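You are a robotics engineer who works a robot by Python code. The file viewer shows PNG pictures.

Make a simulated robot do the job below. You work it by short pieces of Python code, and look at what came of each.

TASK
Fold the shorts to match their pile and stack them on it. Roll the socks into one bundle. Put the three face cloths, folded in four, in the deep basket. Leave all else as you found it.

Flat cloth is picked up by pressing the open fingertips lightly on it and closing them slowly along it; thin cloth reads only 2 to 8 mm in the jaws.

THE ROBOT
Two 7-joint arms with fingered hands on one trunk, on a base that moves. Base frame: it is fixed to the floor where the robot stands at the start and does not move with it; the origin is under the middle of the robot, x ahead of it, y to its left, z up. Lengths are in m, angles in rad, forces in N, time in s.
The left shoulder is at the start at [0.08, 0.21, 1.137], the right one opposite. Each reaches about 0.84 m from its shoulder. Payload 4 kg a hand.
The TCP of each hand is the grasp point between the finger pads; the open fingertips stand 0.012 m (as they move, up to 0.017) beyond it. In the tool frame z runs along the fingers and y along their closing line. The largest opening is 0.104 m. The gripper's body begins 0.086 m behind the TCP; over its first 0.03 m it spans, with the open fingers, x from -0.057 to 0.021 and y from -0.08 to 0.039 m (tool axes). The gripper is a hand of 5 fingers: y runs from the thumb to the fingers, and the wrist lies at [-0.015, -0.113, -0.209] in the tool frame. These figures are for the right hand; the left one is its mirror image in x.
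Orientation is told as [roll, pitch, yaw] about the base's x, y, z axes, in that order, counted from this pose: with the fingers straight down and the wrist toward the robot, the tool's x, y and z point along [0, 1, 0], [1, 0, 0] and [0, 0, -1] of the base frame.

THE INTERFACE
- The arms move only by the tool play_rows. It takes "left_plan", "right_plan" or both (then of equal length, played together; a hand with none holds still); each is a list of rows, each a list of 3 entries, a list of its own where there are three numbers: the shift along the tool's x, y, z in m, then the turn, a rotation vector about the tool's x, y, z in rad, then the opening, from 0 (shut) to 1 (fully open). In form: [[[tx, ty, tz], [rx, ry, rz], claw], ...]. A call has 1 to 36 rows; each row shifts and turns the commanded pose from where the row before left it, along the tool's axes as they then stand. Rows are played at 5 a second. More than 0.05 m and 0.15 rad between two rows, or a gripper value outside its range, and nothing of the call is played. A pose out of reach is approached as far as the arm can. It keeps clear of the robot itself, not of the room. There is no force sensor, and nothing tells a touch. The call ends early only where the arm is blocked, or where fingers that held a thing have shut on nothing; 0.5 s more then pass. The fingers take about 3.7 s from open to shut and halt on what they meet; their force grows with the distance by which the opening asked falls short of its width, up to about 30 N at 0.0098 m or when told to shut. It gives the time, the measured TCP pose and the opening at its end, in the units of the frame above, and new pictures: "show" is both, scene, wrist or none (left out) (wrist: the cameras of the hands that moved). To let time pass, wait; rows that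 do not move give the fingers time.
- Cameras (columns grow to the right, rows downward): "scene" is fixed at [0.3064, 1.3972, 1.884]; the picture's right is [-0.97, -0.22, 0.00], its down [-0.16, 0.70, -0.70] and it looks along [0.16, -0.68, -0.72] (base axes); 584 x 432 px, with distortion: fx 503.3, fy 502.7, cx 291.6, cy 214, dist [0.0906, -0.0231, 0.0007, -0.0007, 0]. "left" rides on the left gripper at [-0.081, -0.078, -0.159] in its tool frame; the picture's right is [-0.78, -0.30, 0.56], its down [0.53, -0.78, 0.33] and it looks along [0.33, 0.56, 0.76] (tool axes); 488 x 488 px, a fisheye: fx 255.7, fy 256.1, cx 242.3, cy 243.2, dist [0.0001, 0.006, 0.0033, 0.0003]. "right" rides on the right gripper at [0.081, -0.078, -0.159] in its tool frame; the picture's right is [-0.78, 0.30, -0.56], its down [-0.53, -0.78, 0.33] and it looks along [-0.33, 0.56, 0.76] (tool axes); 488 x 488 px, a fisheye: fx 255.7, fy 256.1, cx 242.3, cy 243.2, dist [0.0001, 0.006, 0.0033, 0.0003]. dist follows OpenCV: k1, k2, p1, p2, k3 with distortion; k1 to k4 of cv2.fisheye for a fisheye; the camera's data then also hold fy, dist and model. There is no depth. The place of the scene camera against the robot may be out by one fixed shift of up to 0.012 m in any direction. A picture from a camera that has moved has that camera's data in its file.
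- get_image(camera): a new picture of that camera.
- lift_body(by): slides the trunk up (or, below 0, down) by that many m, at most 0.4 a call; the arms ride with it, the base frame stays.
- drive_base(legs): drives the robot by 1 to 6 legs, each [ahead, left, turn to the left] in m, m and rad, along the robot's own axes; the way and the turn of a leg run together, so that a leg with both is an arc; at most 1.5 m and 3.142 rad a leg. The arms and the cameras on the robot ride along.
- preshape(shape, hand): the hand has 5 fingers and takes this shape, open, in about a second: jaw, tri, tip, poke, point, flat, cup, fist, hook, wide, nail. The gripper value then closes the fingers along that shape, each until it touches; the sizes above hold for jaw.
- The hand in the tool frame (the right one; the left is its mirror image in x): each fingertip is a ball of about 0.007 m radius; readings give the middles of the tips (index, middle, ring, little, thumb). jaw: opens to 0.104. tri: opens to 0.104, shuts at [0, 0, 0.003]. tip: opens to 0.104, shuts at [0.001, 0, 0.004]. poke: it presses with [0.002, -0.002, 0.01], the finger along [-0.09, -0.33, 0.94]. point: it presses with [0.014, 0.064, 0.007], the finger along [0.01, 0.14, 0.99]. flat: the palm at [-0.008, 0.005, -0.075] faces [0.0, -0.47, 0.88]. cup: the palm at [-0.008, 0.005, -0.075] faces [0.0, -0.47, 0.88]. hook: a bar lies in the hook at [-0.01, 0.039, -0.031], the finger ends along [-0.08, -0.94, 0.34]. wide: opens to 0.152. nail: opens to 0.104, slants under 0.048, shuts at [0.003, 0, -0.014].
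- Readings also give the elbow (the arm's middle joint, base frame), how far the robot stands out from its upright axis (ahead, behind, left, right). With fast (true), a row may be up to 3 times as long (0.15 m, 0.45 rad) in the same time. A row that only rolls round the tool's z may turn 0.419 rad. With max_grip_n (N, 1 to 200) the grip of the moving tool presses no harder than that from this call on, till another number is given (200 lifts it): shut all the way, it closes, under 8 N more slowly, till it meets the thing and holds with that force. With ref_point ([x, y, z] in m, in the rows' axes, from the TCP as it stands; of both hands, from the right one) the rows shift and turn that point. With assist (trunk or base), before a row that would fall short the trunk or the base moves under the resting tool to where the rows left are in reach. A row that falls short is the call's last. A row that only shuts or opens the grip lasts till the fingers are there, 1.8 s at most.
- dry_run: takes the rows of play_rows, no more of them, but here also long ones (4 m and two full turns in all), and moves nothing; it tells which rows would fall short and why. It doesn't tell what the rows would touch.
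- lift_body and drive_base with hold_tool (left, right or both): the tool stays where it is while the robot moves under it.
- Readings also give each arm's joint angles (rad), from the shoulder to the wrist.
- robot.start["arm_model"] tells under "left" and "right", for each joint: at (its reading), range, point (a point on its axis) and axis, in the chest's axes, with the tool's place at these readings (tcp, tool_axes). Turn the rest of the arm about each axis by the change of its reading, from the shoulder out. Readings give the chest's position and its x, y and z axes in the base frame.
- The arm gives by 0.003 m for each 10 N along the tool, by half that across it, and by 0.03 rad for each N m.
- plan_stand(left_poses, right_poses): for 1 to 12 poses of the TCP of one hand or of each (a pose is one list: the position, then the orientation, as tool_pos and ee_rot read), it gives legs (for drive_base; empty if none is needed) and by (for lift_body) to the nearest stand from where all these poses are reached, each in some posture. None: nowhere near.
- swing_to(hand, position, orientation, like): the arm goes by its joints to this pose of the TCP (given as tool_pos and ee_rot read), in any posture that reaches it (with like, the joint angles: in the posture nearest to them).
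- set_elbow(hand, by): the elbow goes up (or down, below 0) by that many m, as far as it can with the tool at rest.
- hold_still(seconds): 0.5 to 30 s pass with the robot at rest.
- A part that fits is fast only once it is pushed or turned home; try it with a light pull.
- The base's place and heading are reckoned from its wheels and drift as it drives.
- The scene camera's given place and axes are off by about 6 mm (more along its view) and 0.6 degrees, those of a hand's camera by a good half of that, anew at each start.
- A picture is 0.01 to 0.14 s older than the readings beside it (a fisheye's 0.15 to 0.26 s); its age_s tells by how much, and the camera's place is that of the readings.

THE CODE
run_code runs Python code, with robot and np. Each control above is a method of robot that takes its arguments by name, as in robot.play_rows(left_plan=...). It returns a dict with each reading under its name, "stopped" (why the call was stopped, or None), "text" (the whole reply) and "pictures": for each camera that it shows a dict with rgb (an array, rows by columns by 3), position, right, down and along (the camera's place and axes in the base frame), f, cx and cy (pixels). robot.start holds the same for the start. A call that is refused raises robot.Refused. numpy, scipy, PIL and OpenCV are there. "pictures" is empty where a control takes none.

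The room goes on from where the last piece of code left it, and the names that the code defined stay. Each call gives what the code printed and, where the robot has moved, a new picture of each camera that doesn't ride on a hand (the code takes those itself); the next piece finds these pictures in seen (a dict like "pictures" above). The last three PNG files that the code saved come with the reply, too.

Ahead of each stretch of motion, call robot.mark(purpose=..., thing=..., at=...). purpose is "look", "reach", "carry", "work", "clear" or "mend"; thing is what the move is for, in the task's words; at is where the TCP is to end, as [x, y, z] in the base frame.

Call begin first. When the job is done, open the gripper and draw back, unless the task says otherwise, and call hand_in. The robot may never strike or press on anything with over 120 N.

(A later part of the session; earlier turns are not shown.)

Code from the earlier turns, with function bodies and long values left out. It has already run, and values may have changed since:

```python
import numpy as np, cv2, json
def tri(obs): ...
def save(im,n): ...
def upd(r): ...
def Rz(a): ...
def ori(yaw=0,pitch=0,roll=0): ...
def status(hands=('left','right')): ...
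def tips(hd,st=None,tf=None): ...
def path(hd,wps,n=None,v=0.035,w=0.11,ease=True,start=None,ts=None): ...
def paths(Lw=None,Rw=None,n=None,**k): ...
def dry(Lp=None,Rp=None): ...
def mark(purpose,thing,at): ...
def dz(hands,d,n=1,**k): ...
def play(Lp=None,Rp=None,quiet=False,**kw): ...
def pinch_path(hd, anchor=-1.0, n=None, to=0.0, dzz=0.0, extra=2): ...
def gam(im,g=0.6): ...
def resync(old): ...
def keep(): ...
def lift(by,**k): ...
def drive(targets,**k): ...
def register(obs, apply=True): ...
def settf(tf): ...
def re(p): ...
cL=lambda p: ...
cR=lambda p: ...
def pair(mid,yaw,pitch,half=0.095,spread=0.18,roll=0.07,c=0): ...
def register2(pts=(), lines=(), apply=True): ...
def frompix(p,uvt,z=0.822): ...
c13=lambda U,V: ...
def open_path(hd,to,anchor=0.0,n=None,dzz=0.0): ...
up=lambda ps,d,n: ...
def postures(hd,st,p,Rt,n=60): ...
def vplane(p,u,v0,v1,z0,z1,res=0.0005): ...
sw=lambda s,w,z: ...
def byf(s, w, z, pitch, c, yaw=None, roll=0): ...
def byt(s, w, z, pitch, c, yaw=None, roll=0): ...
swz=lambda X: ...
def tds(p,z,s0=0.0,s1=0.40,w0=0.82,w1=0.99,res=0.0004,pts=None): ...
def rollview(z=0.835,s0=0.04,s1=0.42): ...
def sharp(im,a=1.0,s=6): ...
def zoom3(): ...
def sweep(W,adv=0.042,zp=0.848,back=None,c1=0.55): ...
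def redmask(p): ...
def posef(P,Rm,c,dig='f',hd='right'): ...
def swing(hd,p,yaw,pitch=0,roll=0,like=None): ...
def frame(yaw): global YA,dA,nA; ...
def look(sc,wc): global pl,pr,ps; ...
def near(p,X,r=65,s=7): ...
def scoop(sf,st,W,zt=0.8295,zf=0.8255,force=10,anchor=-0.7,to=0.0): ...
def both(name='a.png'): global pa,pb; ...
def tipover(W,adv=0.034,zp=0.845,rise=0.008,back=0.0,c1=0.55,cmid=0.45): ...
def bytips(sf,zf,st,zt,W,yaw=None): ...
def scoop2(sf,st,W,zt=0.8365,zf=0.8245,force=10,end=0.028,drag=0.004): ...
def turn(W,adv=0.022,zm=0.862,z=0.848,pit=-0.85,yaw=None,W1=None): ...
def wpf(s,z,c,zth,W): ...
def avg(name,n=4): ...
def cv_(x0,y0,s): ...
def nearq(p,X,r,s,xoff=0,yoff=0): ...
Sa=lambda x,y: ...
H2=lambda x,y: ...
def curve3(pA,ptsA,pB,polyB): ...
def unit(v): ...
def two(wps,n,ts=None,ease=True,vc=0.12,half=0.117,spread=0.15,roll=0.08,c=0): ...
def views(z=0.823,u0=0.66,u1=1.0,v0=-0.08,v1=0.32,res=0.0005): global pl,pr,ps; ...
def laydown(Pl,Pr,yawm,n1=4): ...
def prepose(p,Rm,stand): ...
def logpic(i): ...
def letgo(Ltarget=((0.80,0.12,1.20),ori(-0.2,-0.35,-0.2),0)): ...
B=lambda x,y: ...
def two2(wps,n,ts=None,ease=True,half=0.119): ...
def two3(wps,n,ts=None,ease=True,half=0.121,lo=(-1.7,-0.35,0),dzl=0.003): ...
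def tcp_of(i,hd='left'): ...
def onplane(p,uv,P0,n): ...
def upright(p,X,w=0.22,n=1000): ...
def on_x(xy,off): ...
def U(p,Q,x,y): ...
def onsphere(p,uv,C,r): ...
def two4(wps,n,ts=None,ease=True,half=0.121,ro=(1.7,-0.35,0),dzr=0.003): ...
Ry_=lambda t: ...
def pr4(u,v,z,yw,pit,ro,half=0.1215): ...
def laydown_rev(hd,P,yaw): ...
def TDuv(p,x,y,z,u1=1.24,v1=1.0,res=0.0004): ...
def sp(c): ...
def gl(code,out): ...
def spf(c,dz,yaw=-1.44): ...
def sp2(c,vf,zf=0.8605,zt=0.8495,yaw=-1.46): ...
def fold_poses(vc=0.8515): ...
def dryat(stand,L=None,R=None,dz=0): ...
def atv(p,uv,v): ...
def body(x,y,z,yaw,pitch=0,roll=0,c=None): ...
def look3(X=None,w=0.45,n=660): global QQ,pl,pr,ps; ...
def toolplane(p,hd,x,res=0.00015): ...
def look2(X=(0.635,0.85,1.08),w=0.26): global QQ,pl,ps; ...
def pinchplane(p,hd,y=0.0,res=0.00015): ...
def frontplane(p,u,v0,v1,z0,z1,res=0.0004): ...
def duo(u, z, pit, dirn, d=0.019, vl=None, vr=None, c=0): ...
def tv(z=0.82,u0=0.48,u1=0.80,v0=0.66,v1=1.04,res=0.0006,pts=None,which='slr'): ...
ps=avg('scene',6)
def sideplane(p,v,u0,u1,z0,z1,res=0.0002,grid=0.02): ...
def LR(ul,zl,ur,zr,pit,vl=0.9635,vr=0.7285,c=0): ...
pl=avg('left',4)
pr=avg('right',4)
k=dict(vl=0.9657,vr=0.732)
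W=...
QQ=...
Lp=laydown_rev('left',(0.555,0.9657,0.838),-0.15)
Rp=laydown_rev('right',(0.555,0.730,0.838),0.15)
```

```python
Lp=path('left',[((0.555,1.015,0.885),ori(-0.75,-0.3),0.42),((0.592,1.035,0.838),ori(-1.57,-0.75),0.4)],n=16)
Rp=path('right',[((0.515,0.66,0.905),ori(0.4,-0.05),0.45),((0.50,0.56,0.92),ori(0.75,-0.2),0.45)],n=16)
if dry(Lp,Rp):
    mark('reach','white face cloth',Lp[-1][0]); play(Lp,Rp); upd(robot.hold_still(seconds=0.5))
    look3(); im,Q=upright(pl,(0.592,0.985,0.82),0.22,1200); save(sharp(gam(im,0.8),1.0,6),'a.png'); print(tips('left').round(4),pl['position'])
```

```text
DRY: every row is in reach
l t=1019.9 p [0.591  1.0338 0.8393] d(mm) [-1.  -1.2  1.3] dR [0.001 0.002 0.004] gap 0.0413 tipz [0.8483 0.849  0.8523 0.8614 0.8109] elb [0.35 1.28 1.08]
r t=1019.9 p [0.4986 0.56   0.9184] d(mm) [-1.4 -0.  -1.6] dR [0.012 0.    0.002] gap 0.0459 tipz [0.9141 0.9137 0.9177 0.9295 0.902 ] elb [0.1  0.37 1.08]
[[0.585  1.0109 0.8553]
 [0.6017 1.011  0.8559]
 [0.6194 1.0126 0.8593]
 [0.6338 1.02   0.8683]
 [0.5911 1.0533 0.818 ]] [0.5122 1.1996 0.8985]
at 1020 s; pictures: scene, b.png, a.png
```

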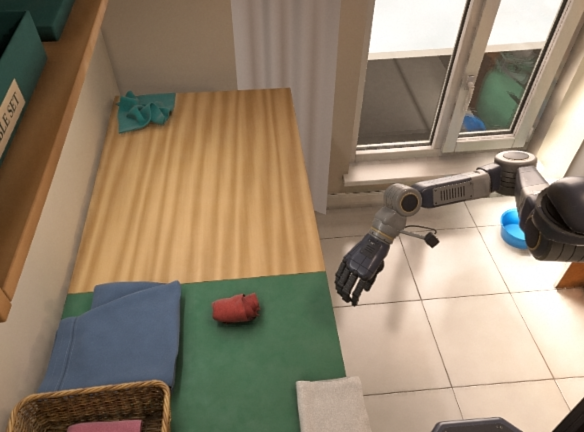

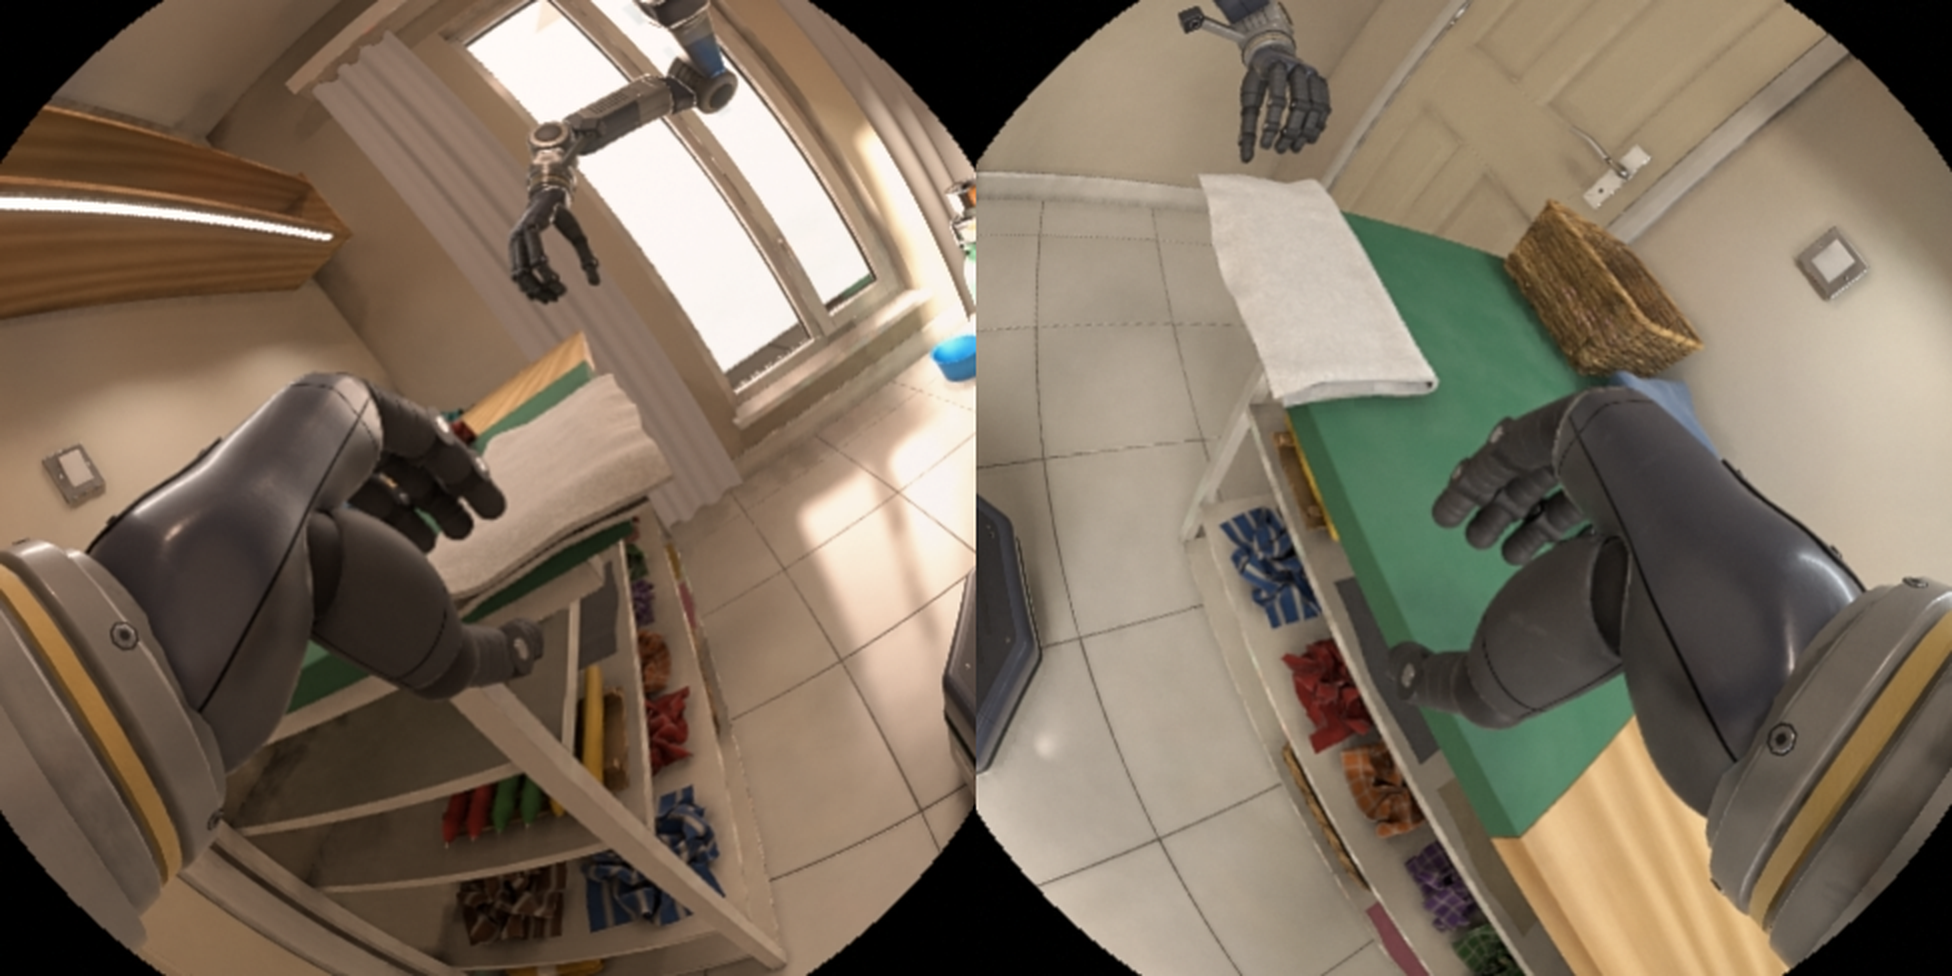

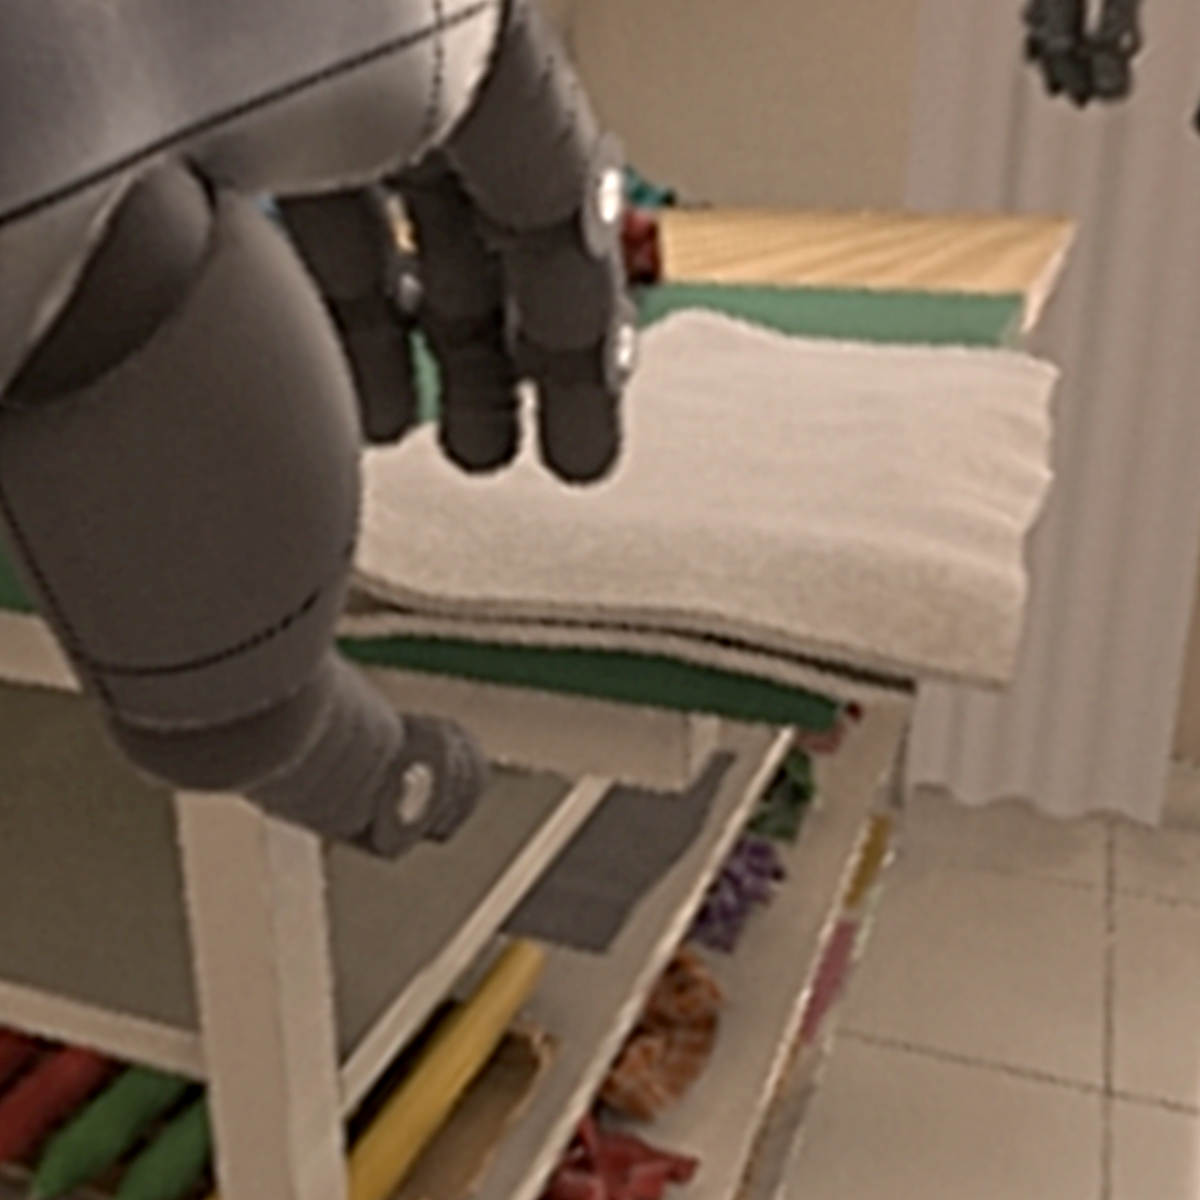

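```python
Rg=ori(-1.57,-0.75); off=np.array([-0.001,-0.0012,0.0013]); u=0.593
def th(v,z,c,Rm=Rg): return posef(np.array([u,v,z])-off,Rm,c,'t','left')
Lp=path('left',[th(1.008,0.805,0.4),th(0.980,0.803,0.4)],n=9)
print([ (p+R_@np.array([-0.006,0.007+0.052*c,0.004])).round(3).tolist() for p,R_,c in Lp[-1:]])
if dry(Lp,None):
    mark('reach','white face cloth',Lp[-1][0]); play(Lp,None)
    pl=avg('left',3); im,Q=upright(pl,(0.592,0.985,0.82),0.16,1000); save(sharp(gam(im,0.7),1.0,6),'a.png'); print(tips('left').round(4))
```

```text
[[0.588, 0.939, 0.84]]
DRY: every row is in reach
l t=1022.6 p [0.5937 0.9601 0.8243] d(mm) [-0.3 -2.   0.8] dR [0.003 0.003 0.005] gap 0.0413 tipz [0.8333 0.8339 0.8373 0.8463 0.796 ] elb [0.36 1.26 1.06]
[[0.5877 0.937  0.8403]
 [0.6043 0.9371 0.8409]
 [0.622  0.9386 0.8443]
 [0.6365 0.9461 0.8533]
 [0.5938 0.9794 0.803 ]]
at 1023 s; pictures: scene, a.png
```

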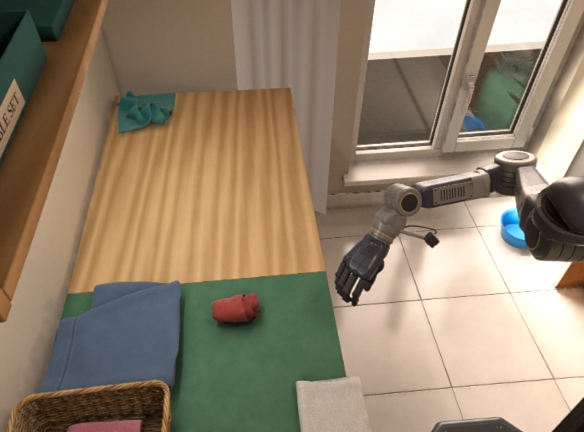

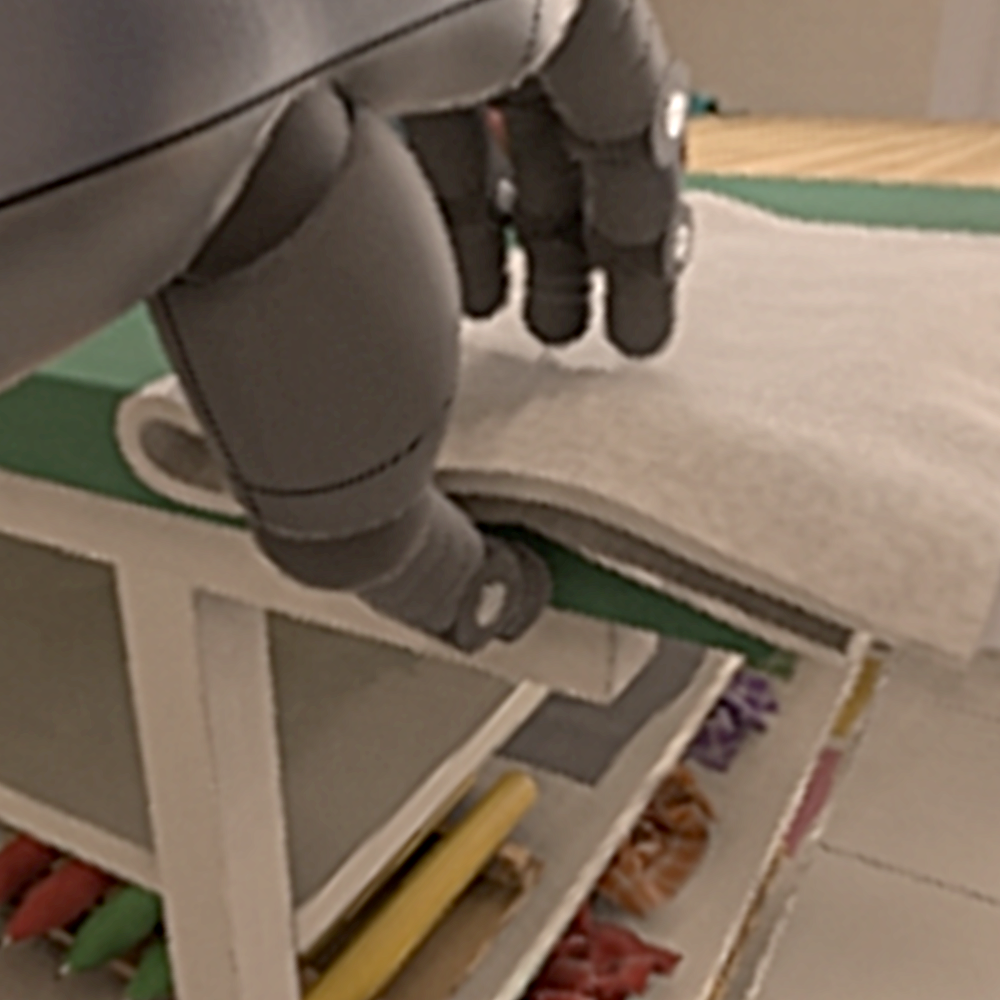

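```python
Lp=[th(0.980-0.005*max(0,(i-6)/4),0.803+0.024*min(1,i/9),max(0,0.4-0.04*i)) for i in range(1,11)]; Lp+=[Lp[-1]]*3
play(Lp,None,max_grip_n=12); upd(robot.hold_still(seconds=0.5)); status(['left'])
look3(); im,Q=upright(pl,(0.592,0.985,0.83),0.2,1000); save(sharp(gam(im,0.7),1.0,6),'a.png')
```

```text
l t=1025.4 p [0.5935 0.9689 0.836 ] d(mm) [-0.5 -1.2  0.5] dR [0.003 0.003 0.005] gap 0.0109 tipz [0.8337 0.8332 0.8338 0.8434 0.824 ] elb [0.36 1.27 1.07]
t 1025.9 stopped None base [ 0.0878  0.8554 -0.0106  1.1857]
  left [0.5935 0.9689 0.836 ] rpy [-0.004 -0.747 -1.563] gap 0.0106 elbow [0.36 1.27 1.07] q [ 0.76  1.15 -1.95  0.85 -0.14  1.3   1.04]
at 1026 s; pictures: scene, b.png, a.png
```

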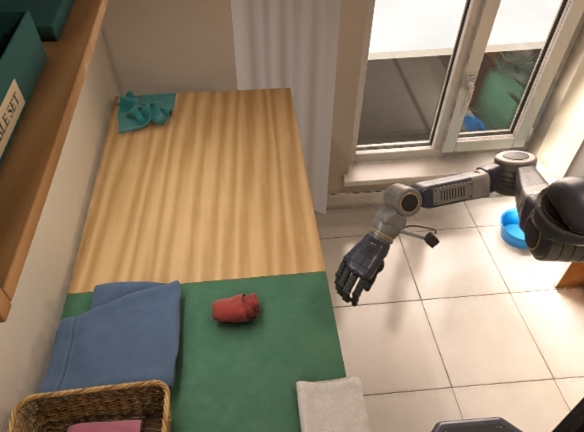

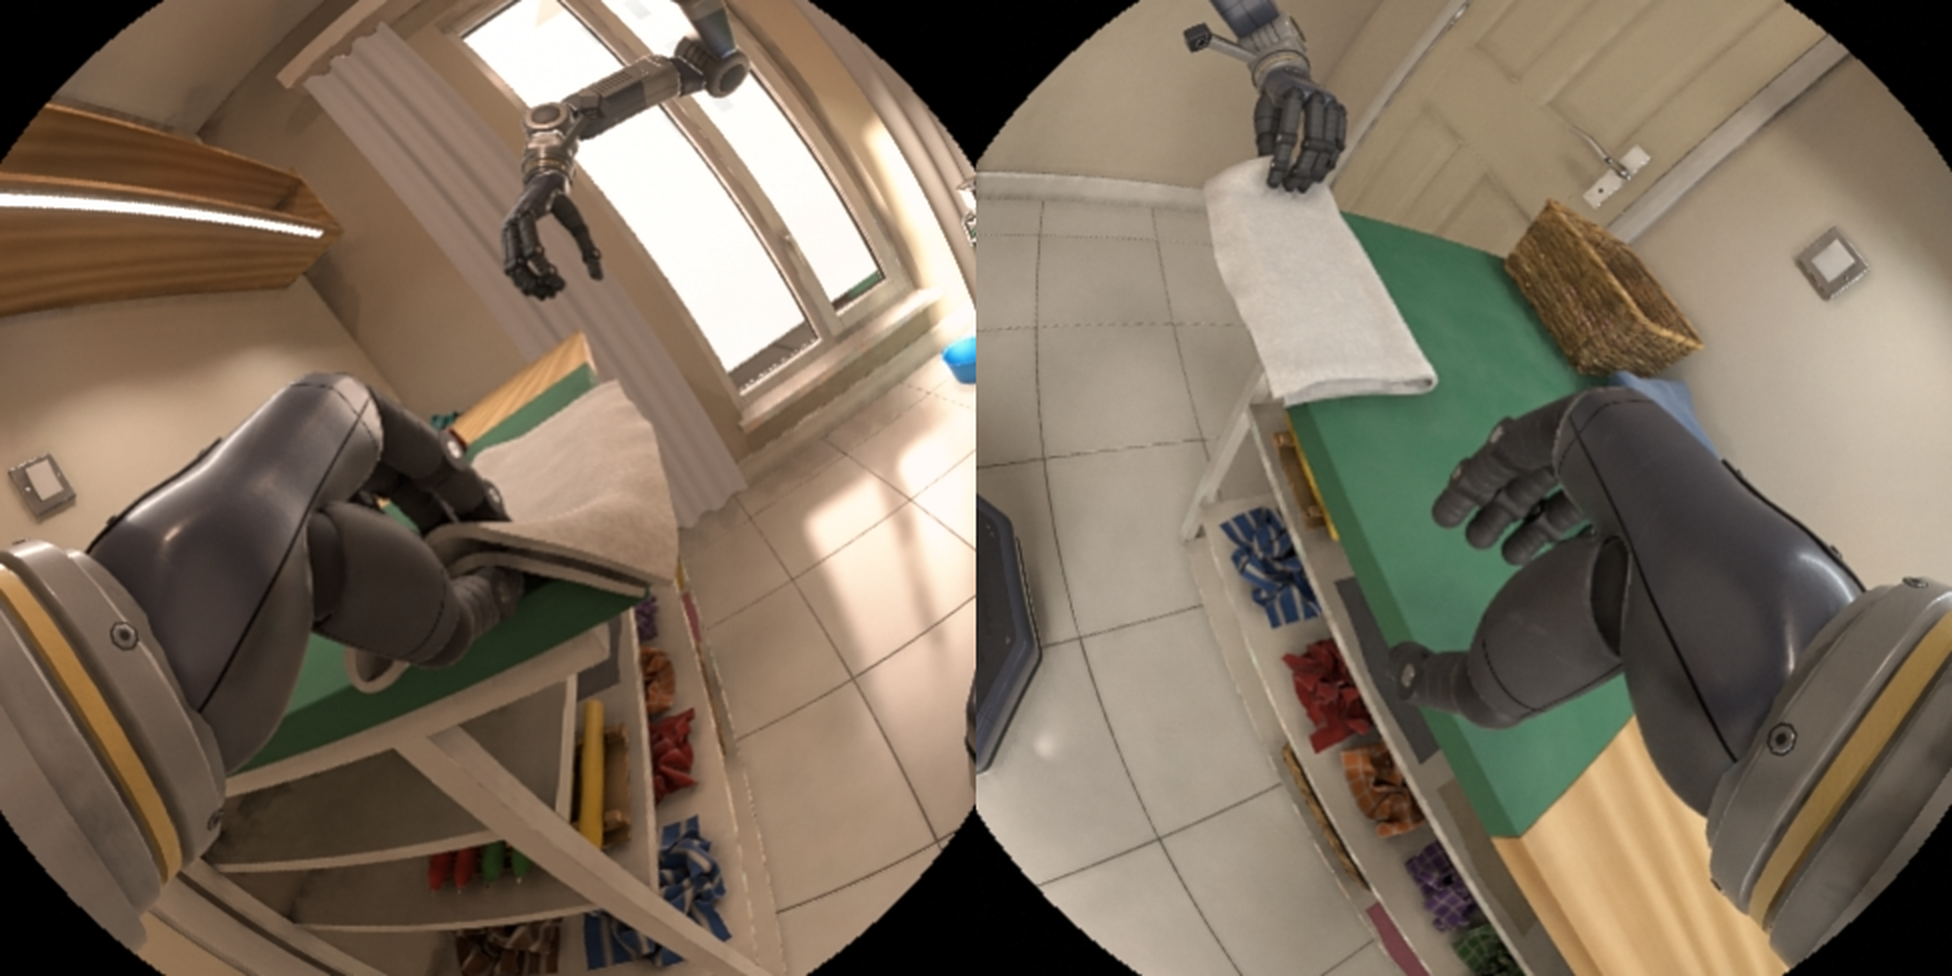

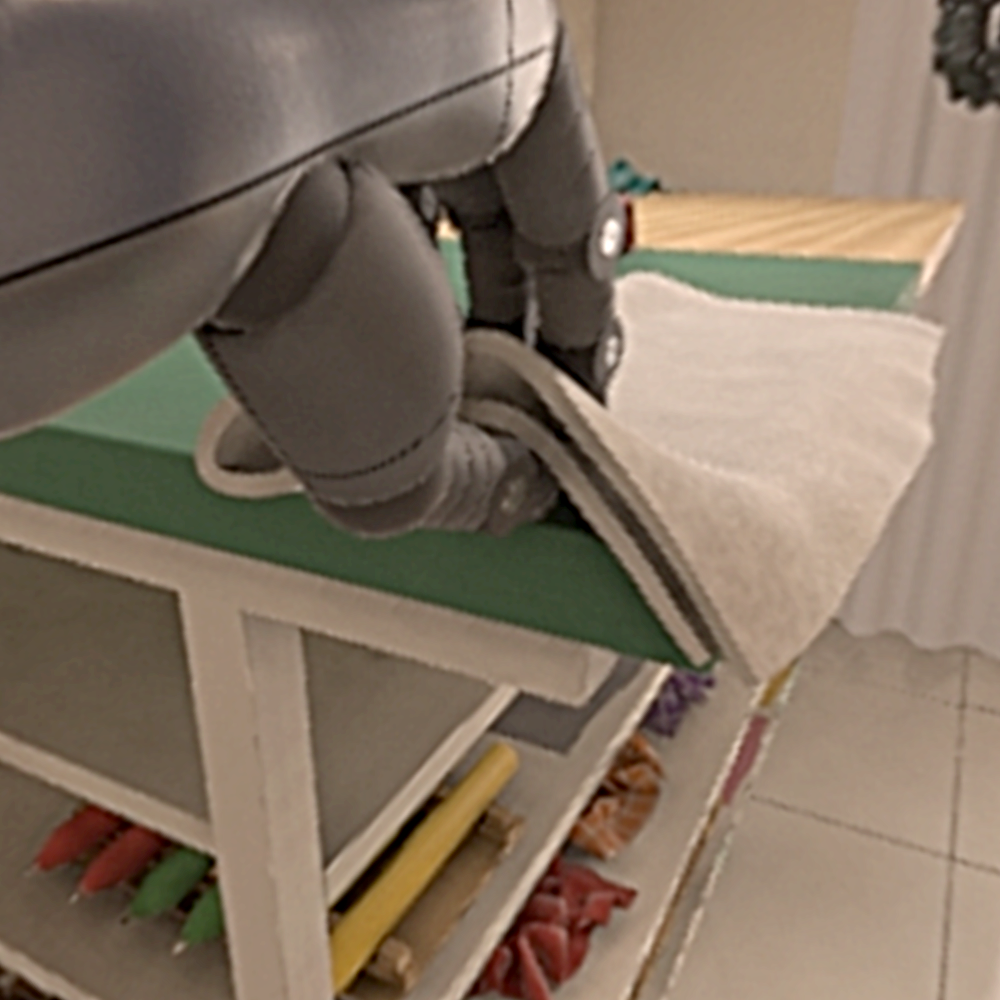

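```python
u=0.594
def f2(v,z,pit,uu=None,yaw=-1.57): return (np.array([uu or u,v,z]),ori(yaw,pit),0)
Lp=path('left',[f2(0.948,0.882,-0.62),f2(0.908,0.922,-0.35),f2(0.856,0.938,-0.02),f2(0.803,0.922,0.2),f2(0.768,0.888,0.28)],n=22)
if dry(Lp,None):
    mark('work','white face cloth',Lp[-1][0]); play(Lp,None); upd(robot.hold_still(seconds=0.5))
    look3((0.594,0.78,0.85),0.26)
```

```text
DRY: every row is in reach
l t=1030.8 p [0.5945 0.7656 0.8886] d(mm) [ 0.5 -2.4  0.6] dR [ 0.003 -0.005  0.005] gap 0.0102 tipz [0.8759 0.8765 0.8792 0.8913 0.8824] elb [0.46 1.05 1.25]
at 1031 s; pictures: scene, b.png, a.png
```

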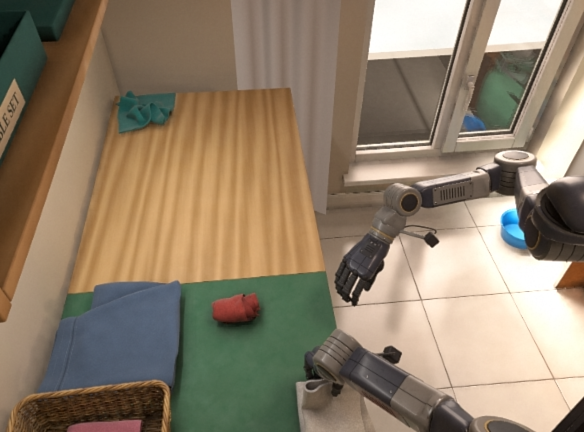

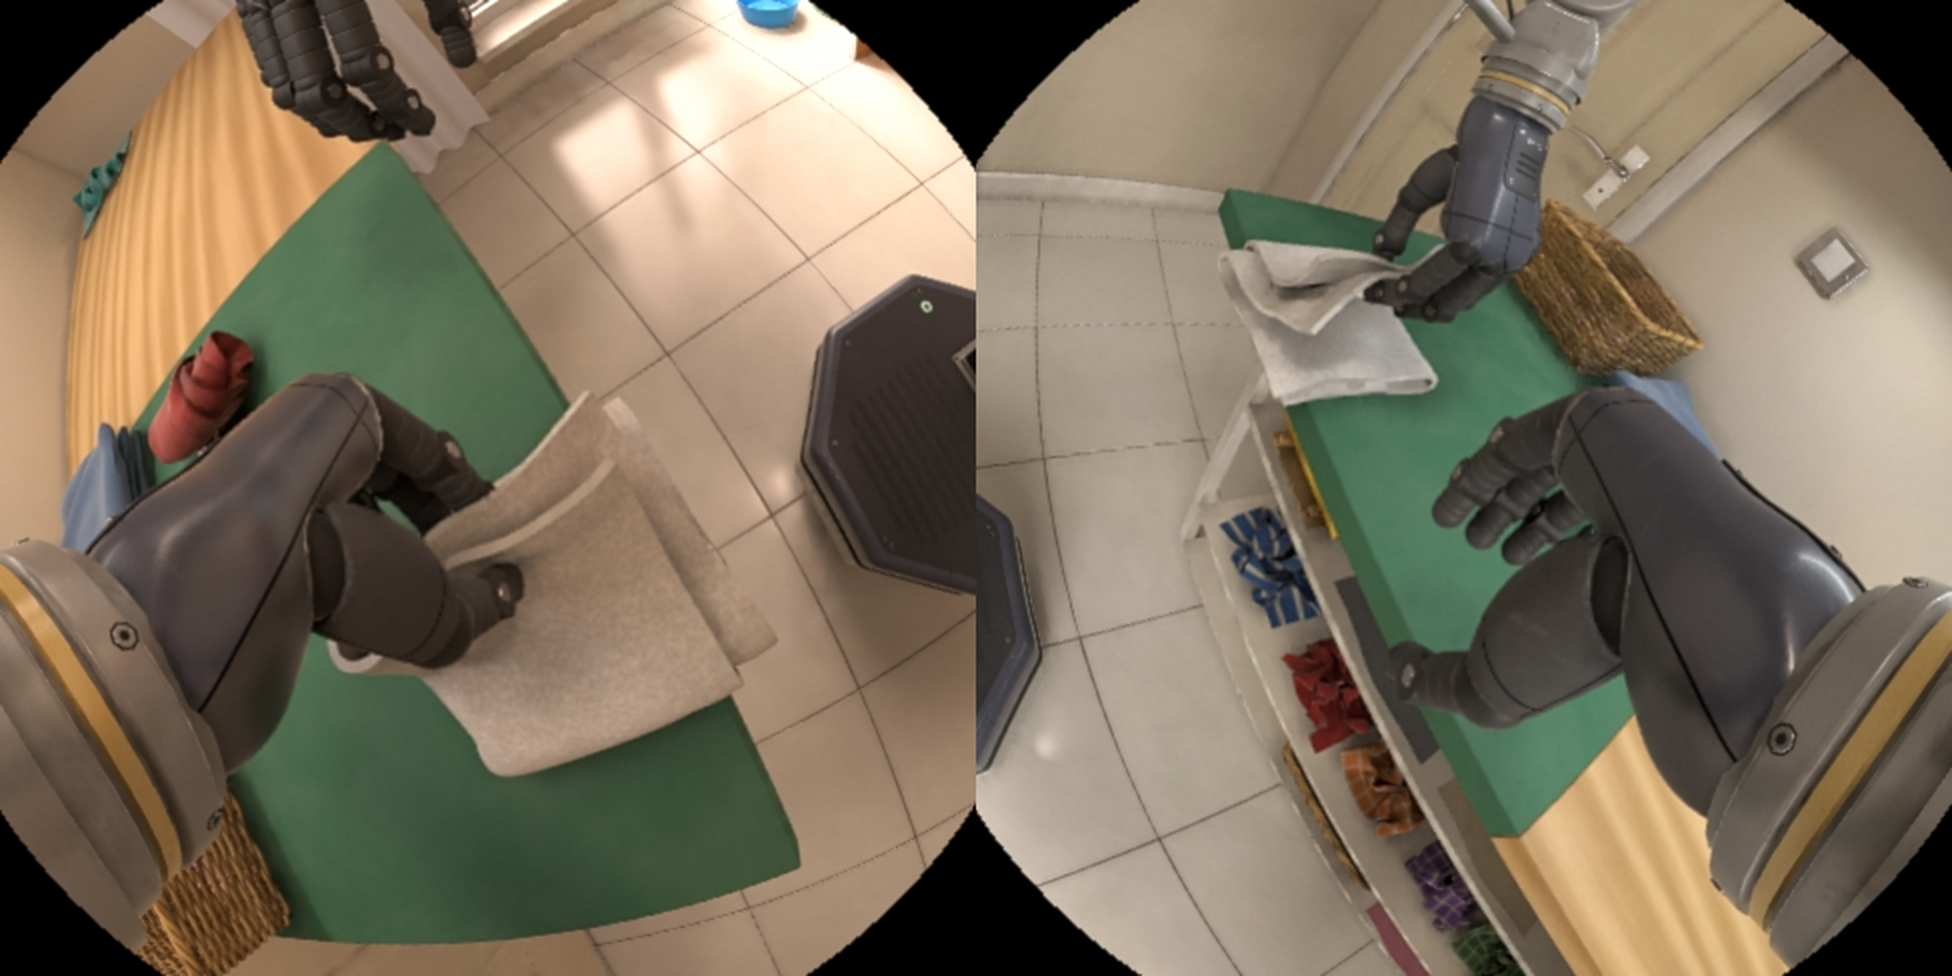

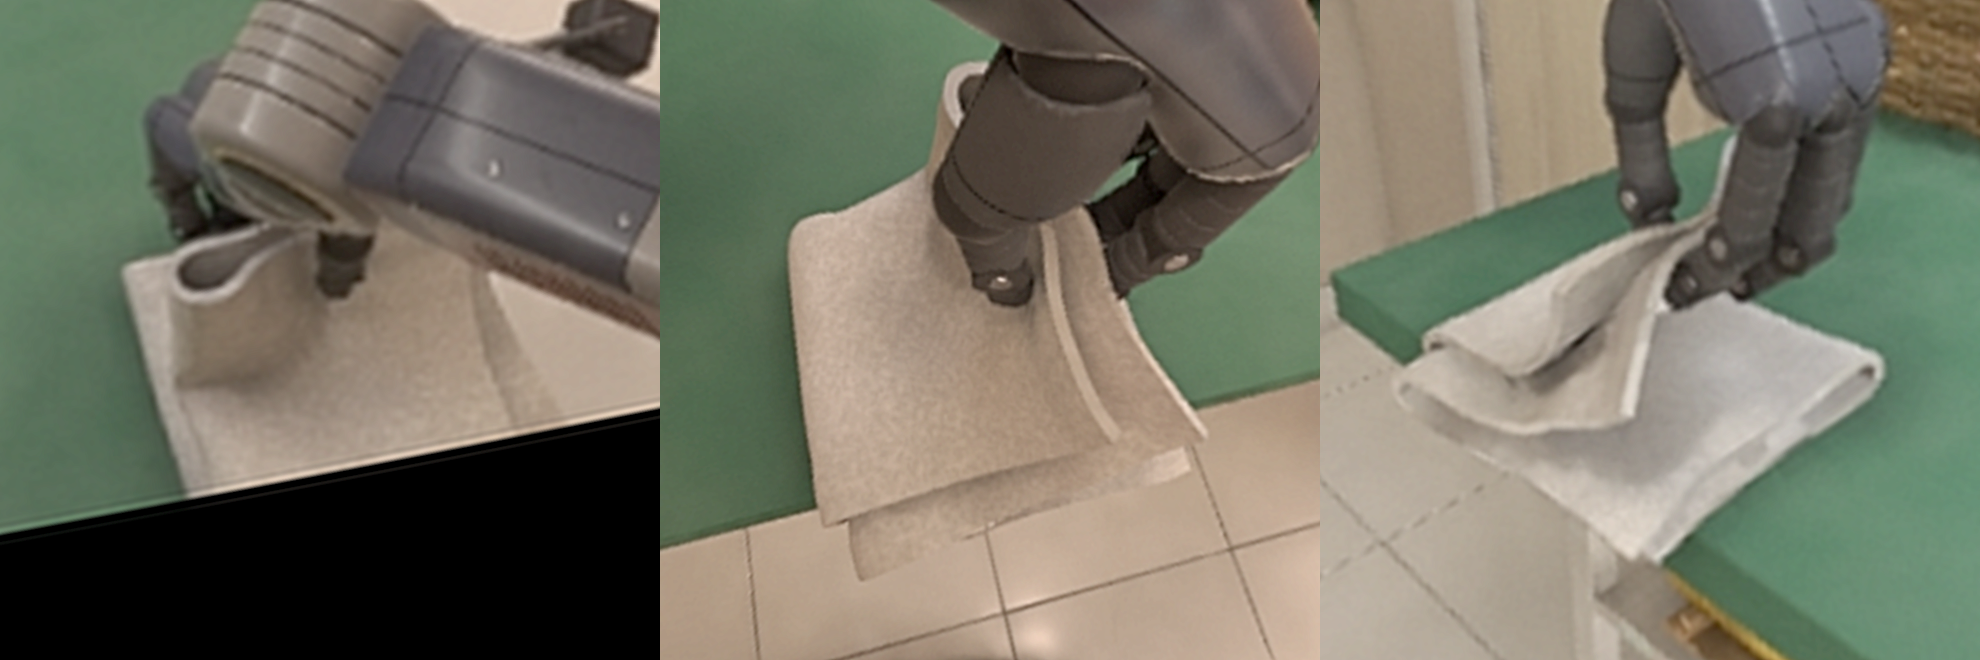

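```python
print('tube end',tri([(ps,U(ps,QQ[0],180,290)),(pl,U(pl,QQ[1],292,75))]))
print('kink',tri([(ps,U(ps,QQ[0],175,388)),(pl,U(pl,QQ[1],265,175))]))
print('outer corner',tri([(pr,U(pr,QQ[2],237,290)),(pl,U(pl,QQ[1],452,438))]))
print('inner corner',tri([(pr,U(pr,QQ[2],308,418)),(pl,U(pl,QQ[1],546,433))]))
print('low corner top layer',tri([(pr,U(pr,QQ[2],310,556)),(pl,U(pl,QQ[1],520,478))]))
print('low far corner',tri([(pr,U(pr,QQ[2],562,365)),(ps,U(ps,QQ[0],123,268))]))
print('fold near outer',tri([(pr,U(pr,QQ[2],107,340)),(pl,U(pl,QQ[1],165,525))]))
print('fold near inner',tri([(pr,U(pr,QQ[2],76,385)),(pl,U(pl,QQ[1],203,580))]))
tv(0.835,0.48,0.72,0.66,0.92,res=0.0004)
```

```text
tube end (array([0.6519, 0.7782, 0.9224]), [0.0009, 0.0009])
kink (array([0.6605, 0.791 , 0.8646]), [0.0008, 0.0008])
outer corner (array([0.5348, 0.7601, 0.9002]), [0.0006, 0.0006])
inner corner (array([0.5317, 0.7228, 0.8717]), [0.0013, 0.0013])
low corner top layer (array([0.5239, 0.7175, 0.8207]), [0.001, 0.001])
low far corner (array([0.664 , 0.7186, 0.8302]), [0.0016, 0.0016])
fold near outer (array([0.5394, 0.858 , 0.8332]), [0.0001, 0.0001])
fold near inner (array([0.5174, 0.8489, 0.8256]), [0.0002, 0.0002])
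at 1031 s; pictures: a.png
```

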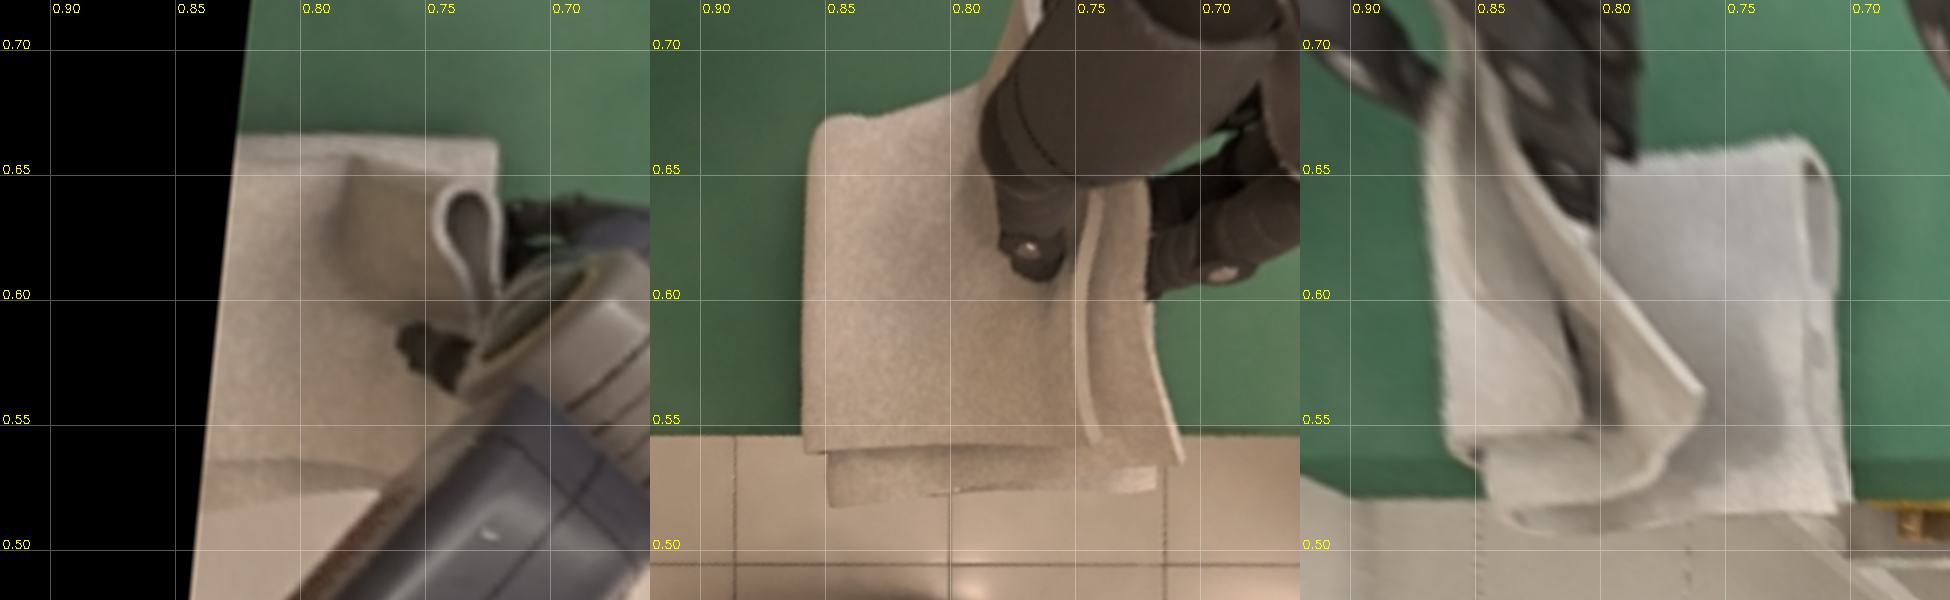

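```python
def lay1(hd,P,yaw,p1=0.26,p2=-0.03,n1=5,lift=0.03):
    R1=ori(yaw,p1); a=(np.array(P,float),R1,0.0); T=a[0]+R1@np.array([0,-0.013,0.003]); fw=np.array([np.cos(yaw),np.sin(yaw),0])
    seq=path(hd,[a],n=n1)
    seq+=path(hd,[posef(T+[0,0,0.001],ori(yaw,(p1+p2)/2-0.03),0.25,'t',hd),posef(T+[0,0,0.001],ori(yaw,p2),0.45,'t',hd)],n=9,start=a,ease=False,ts=[0.5,1])
    b=seq[-1]; seq+=path(hd,[(b[0]+0.004*fw+[0,0,lift],b[1],0.5)],n=4,start=b,ease=False); return seq
Lp=lay1('left',(0.595,0.748,0.848),-1.57)
if dry(Lp,None):
    mark('work','white face cloth',(0.595,0.748,0.848)); play(Lp,None); upd(robot.hold_still(seconds=0.5))
    look3((0.594,0.78,0.84),0.26)
```

```text
DRY: every row is in reach
l t=1035.7 p [0.5953 0.7242 0.8841] d(mm) [ 0.3 -1.8  0.7] dR [0.006 0.003 0.004] gap 0.0515 tipz [0.8734 0.8742 0.8761 0.8897 0.8738] elb [0.47 1.08 1.21]
at 1036 s; pictures: scene, b.png, a.png
```

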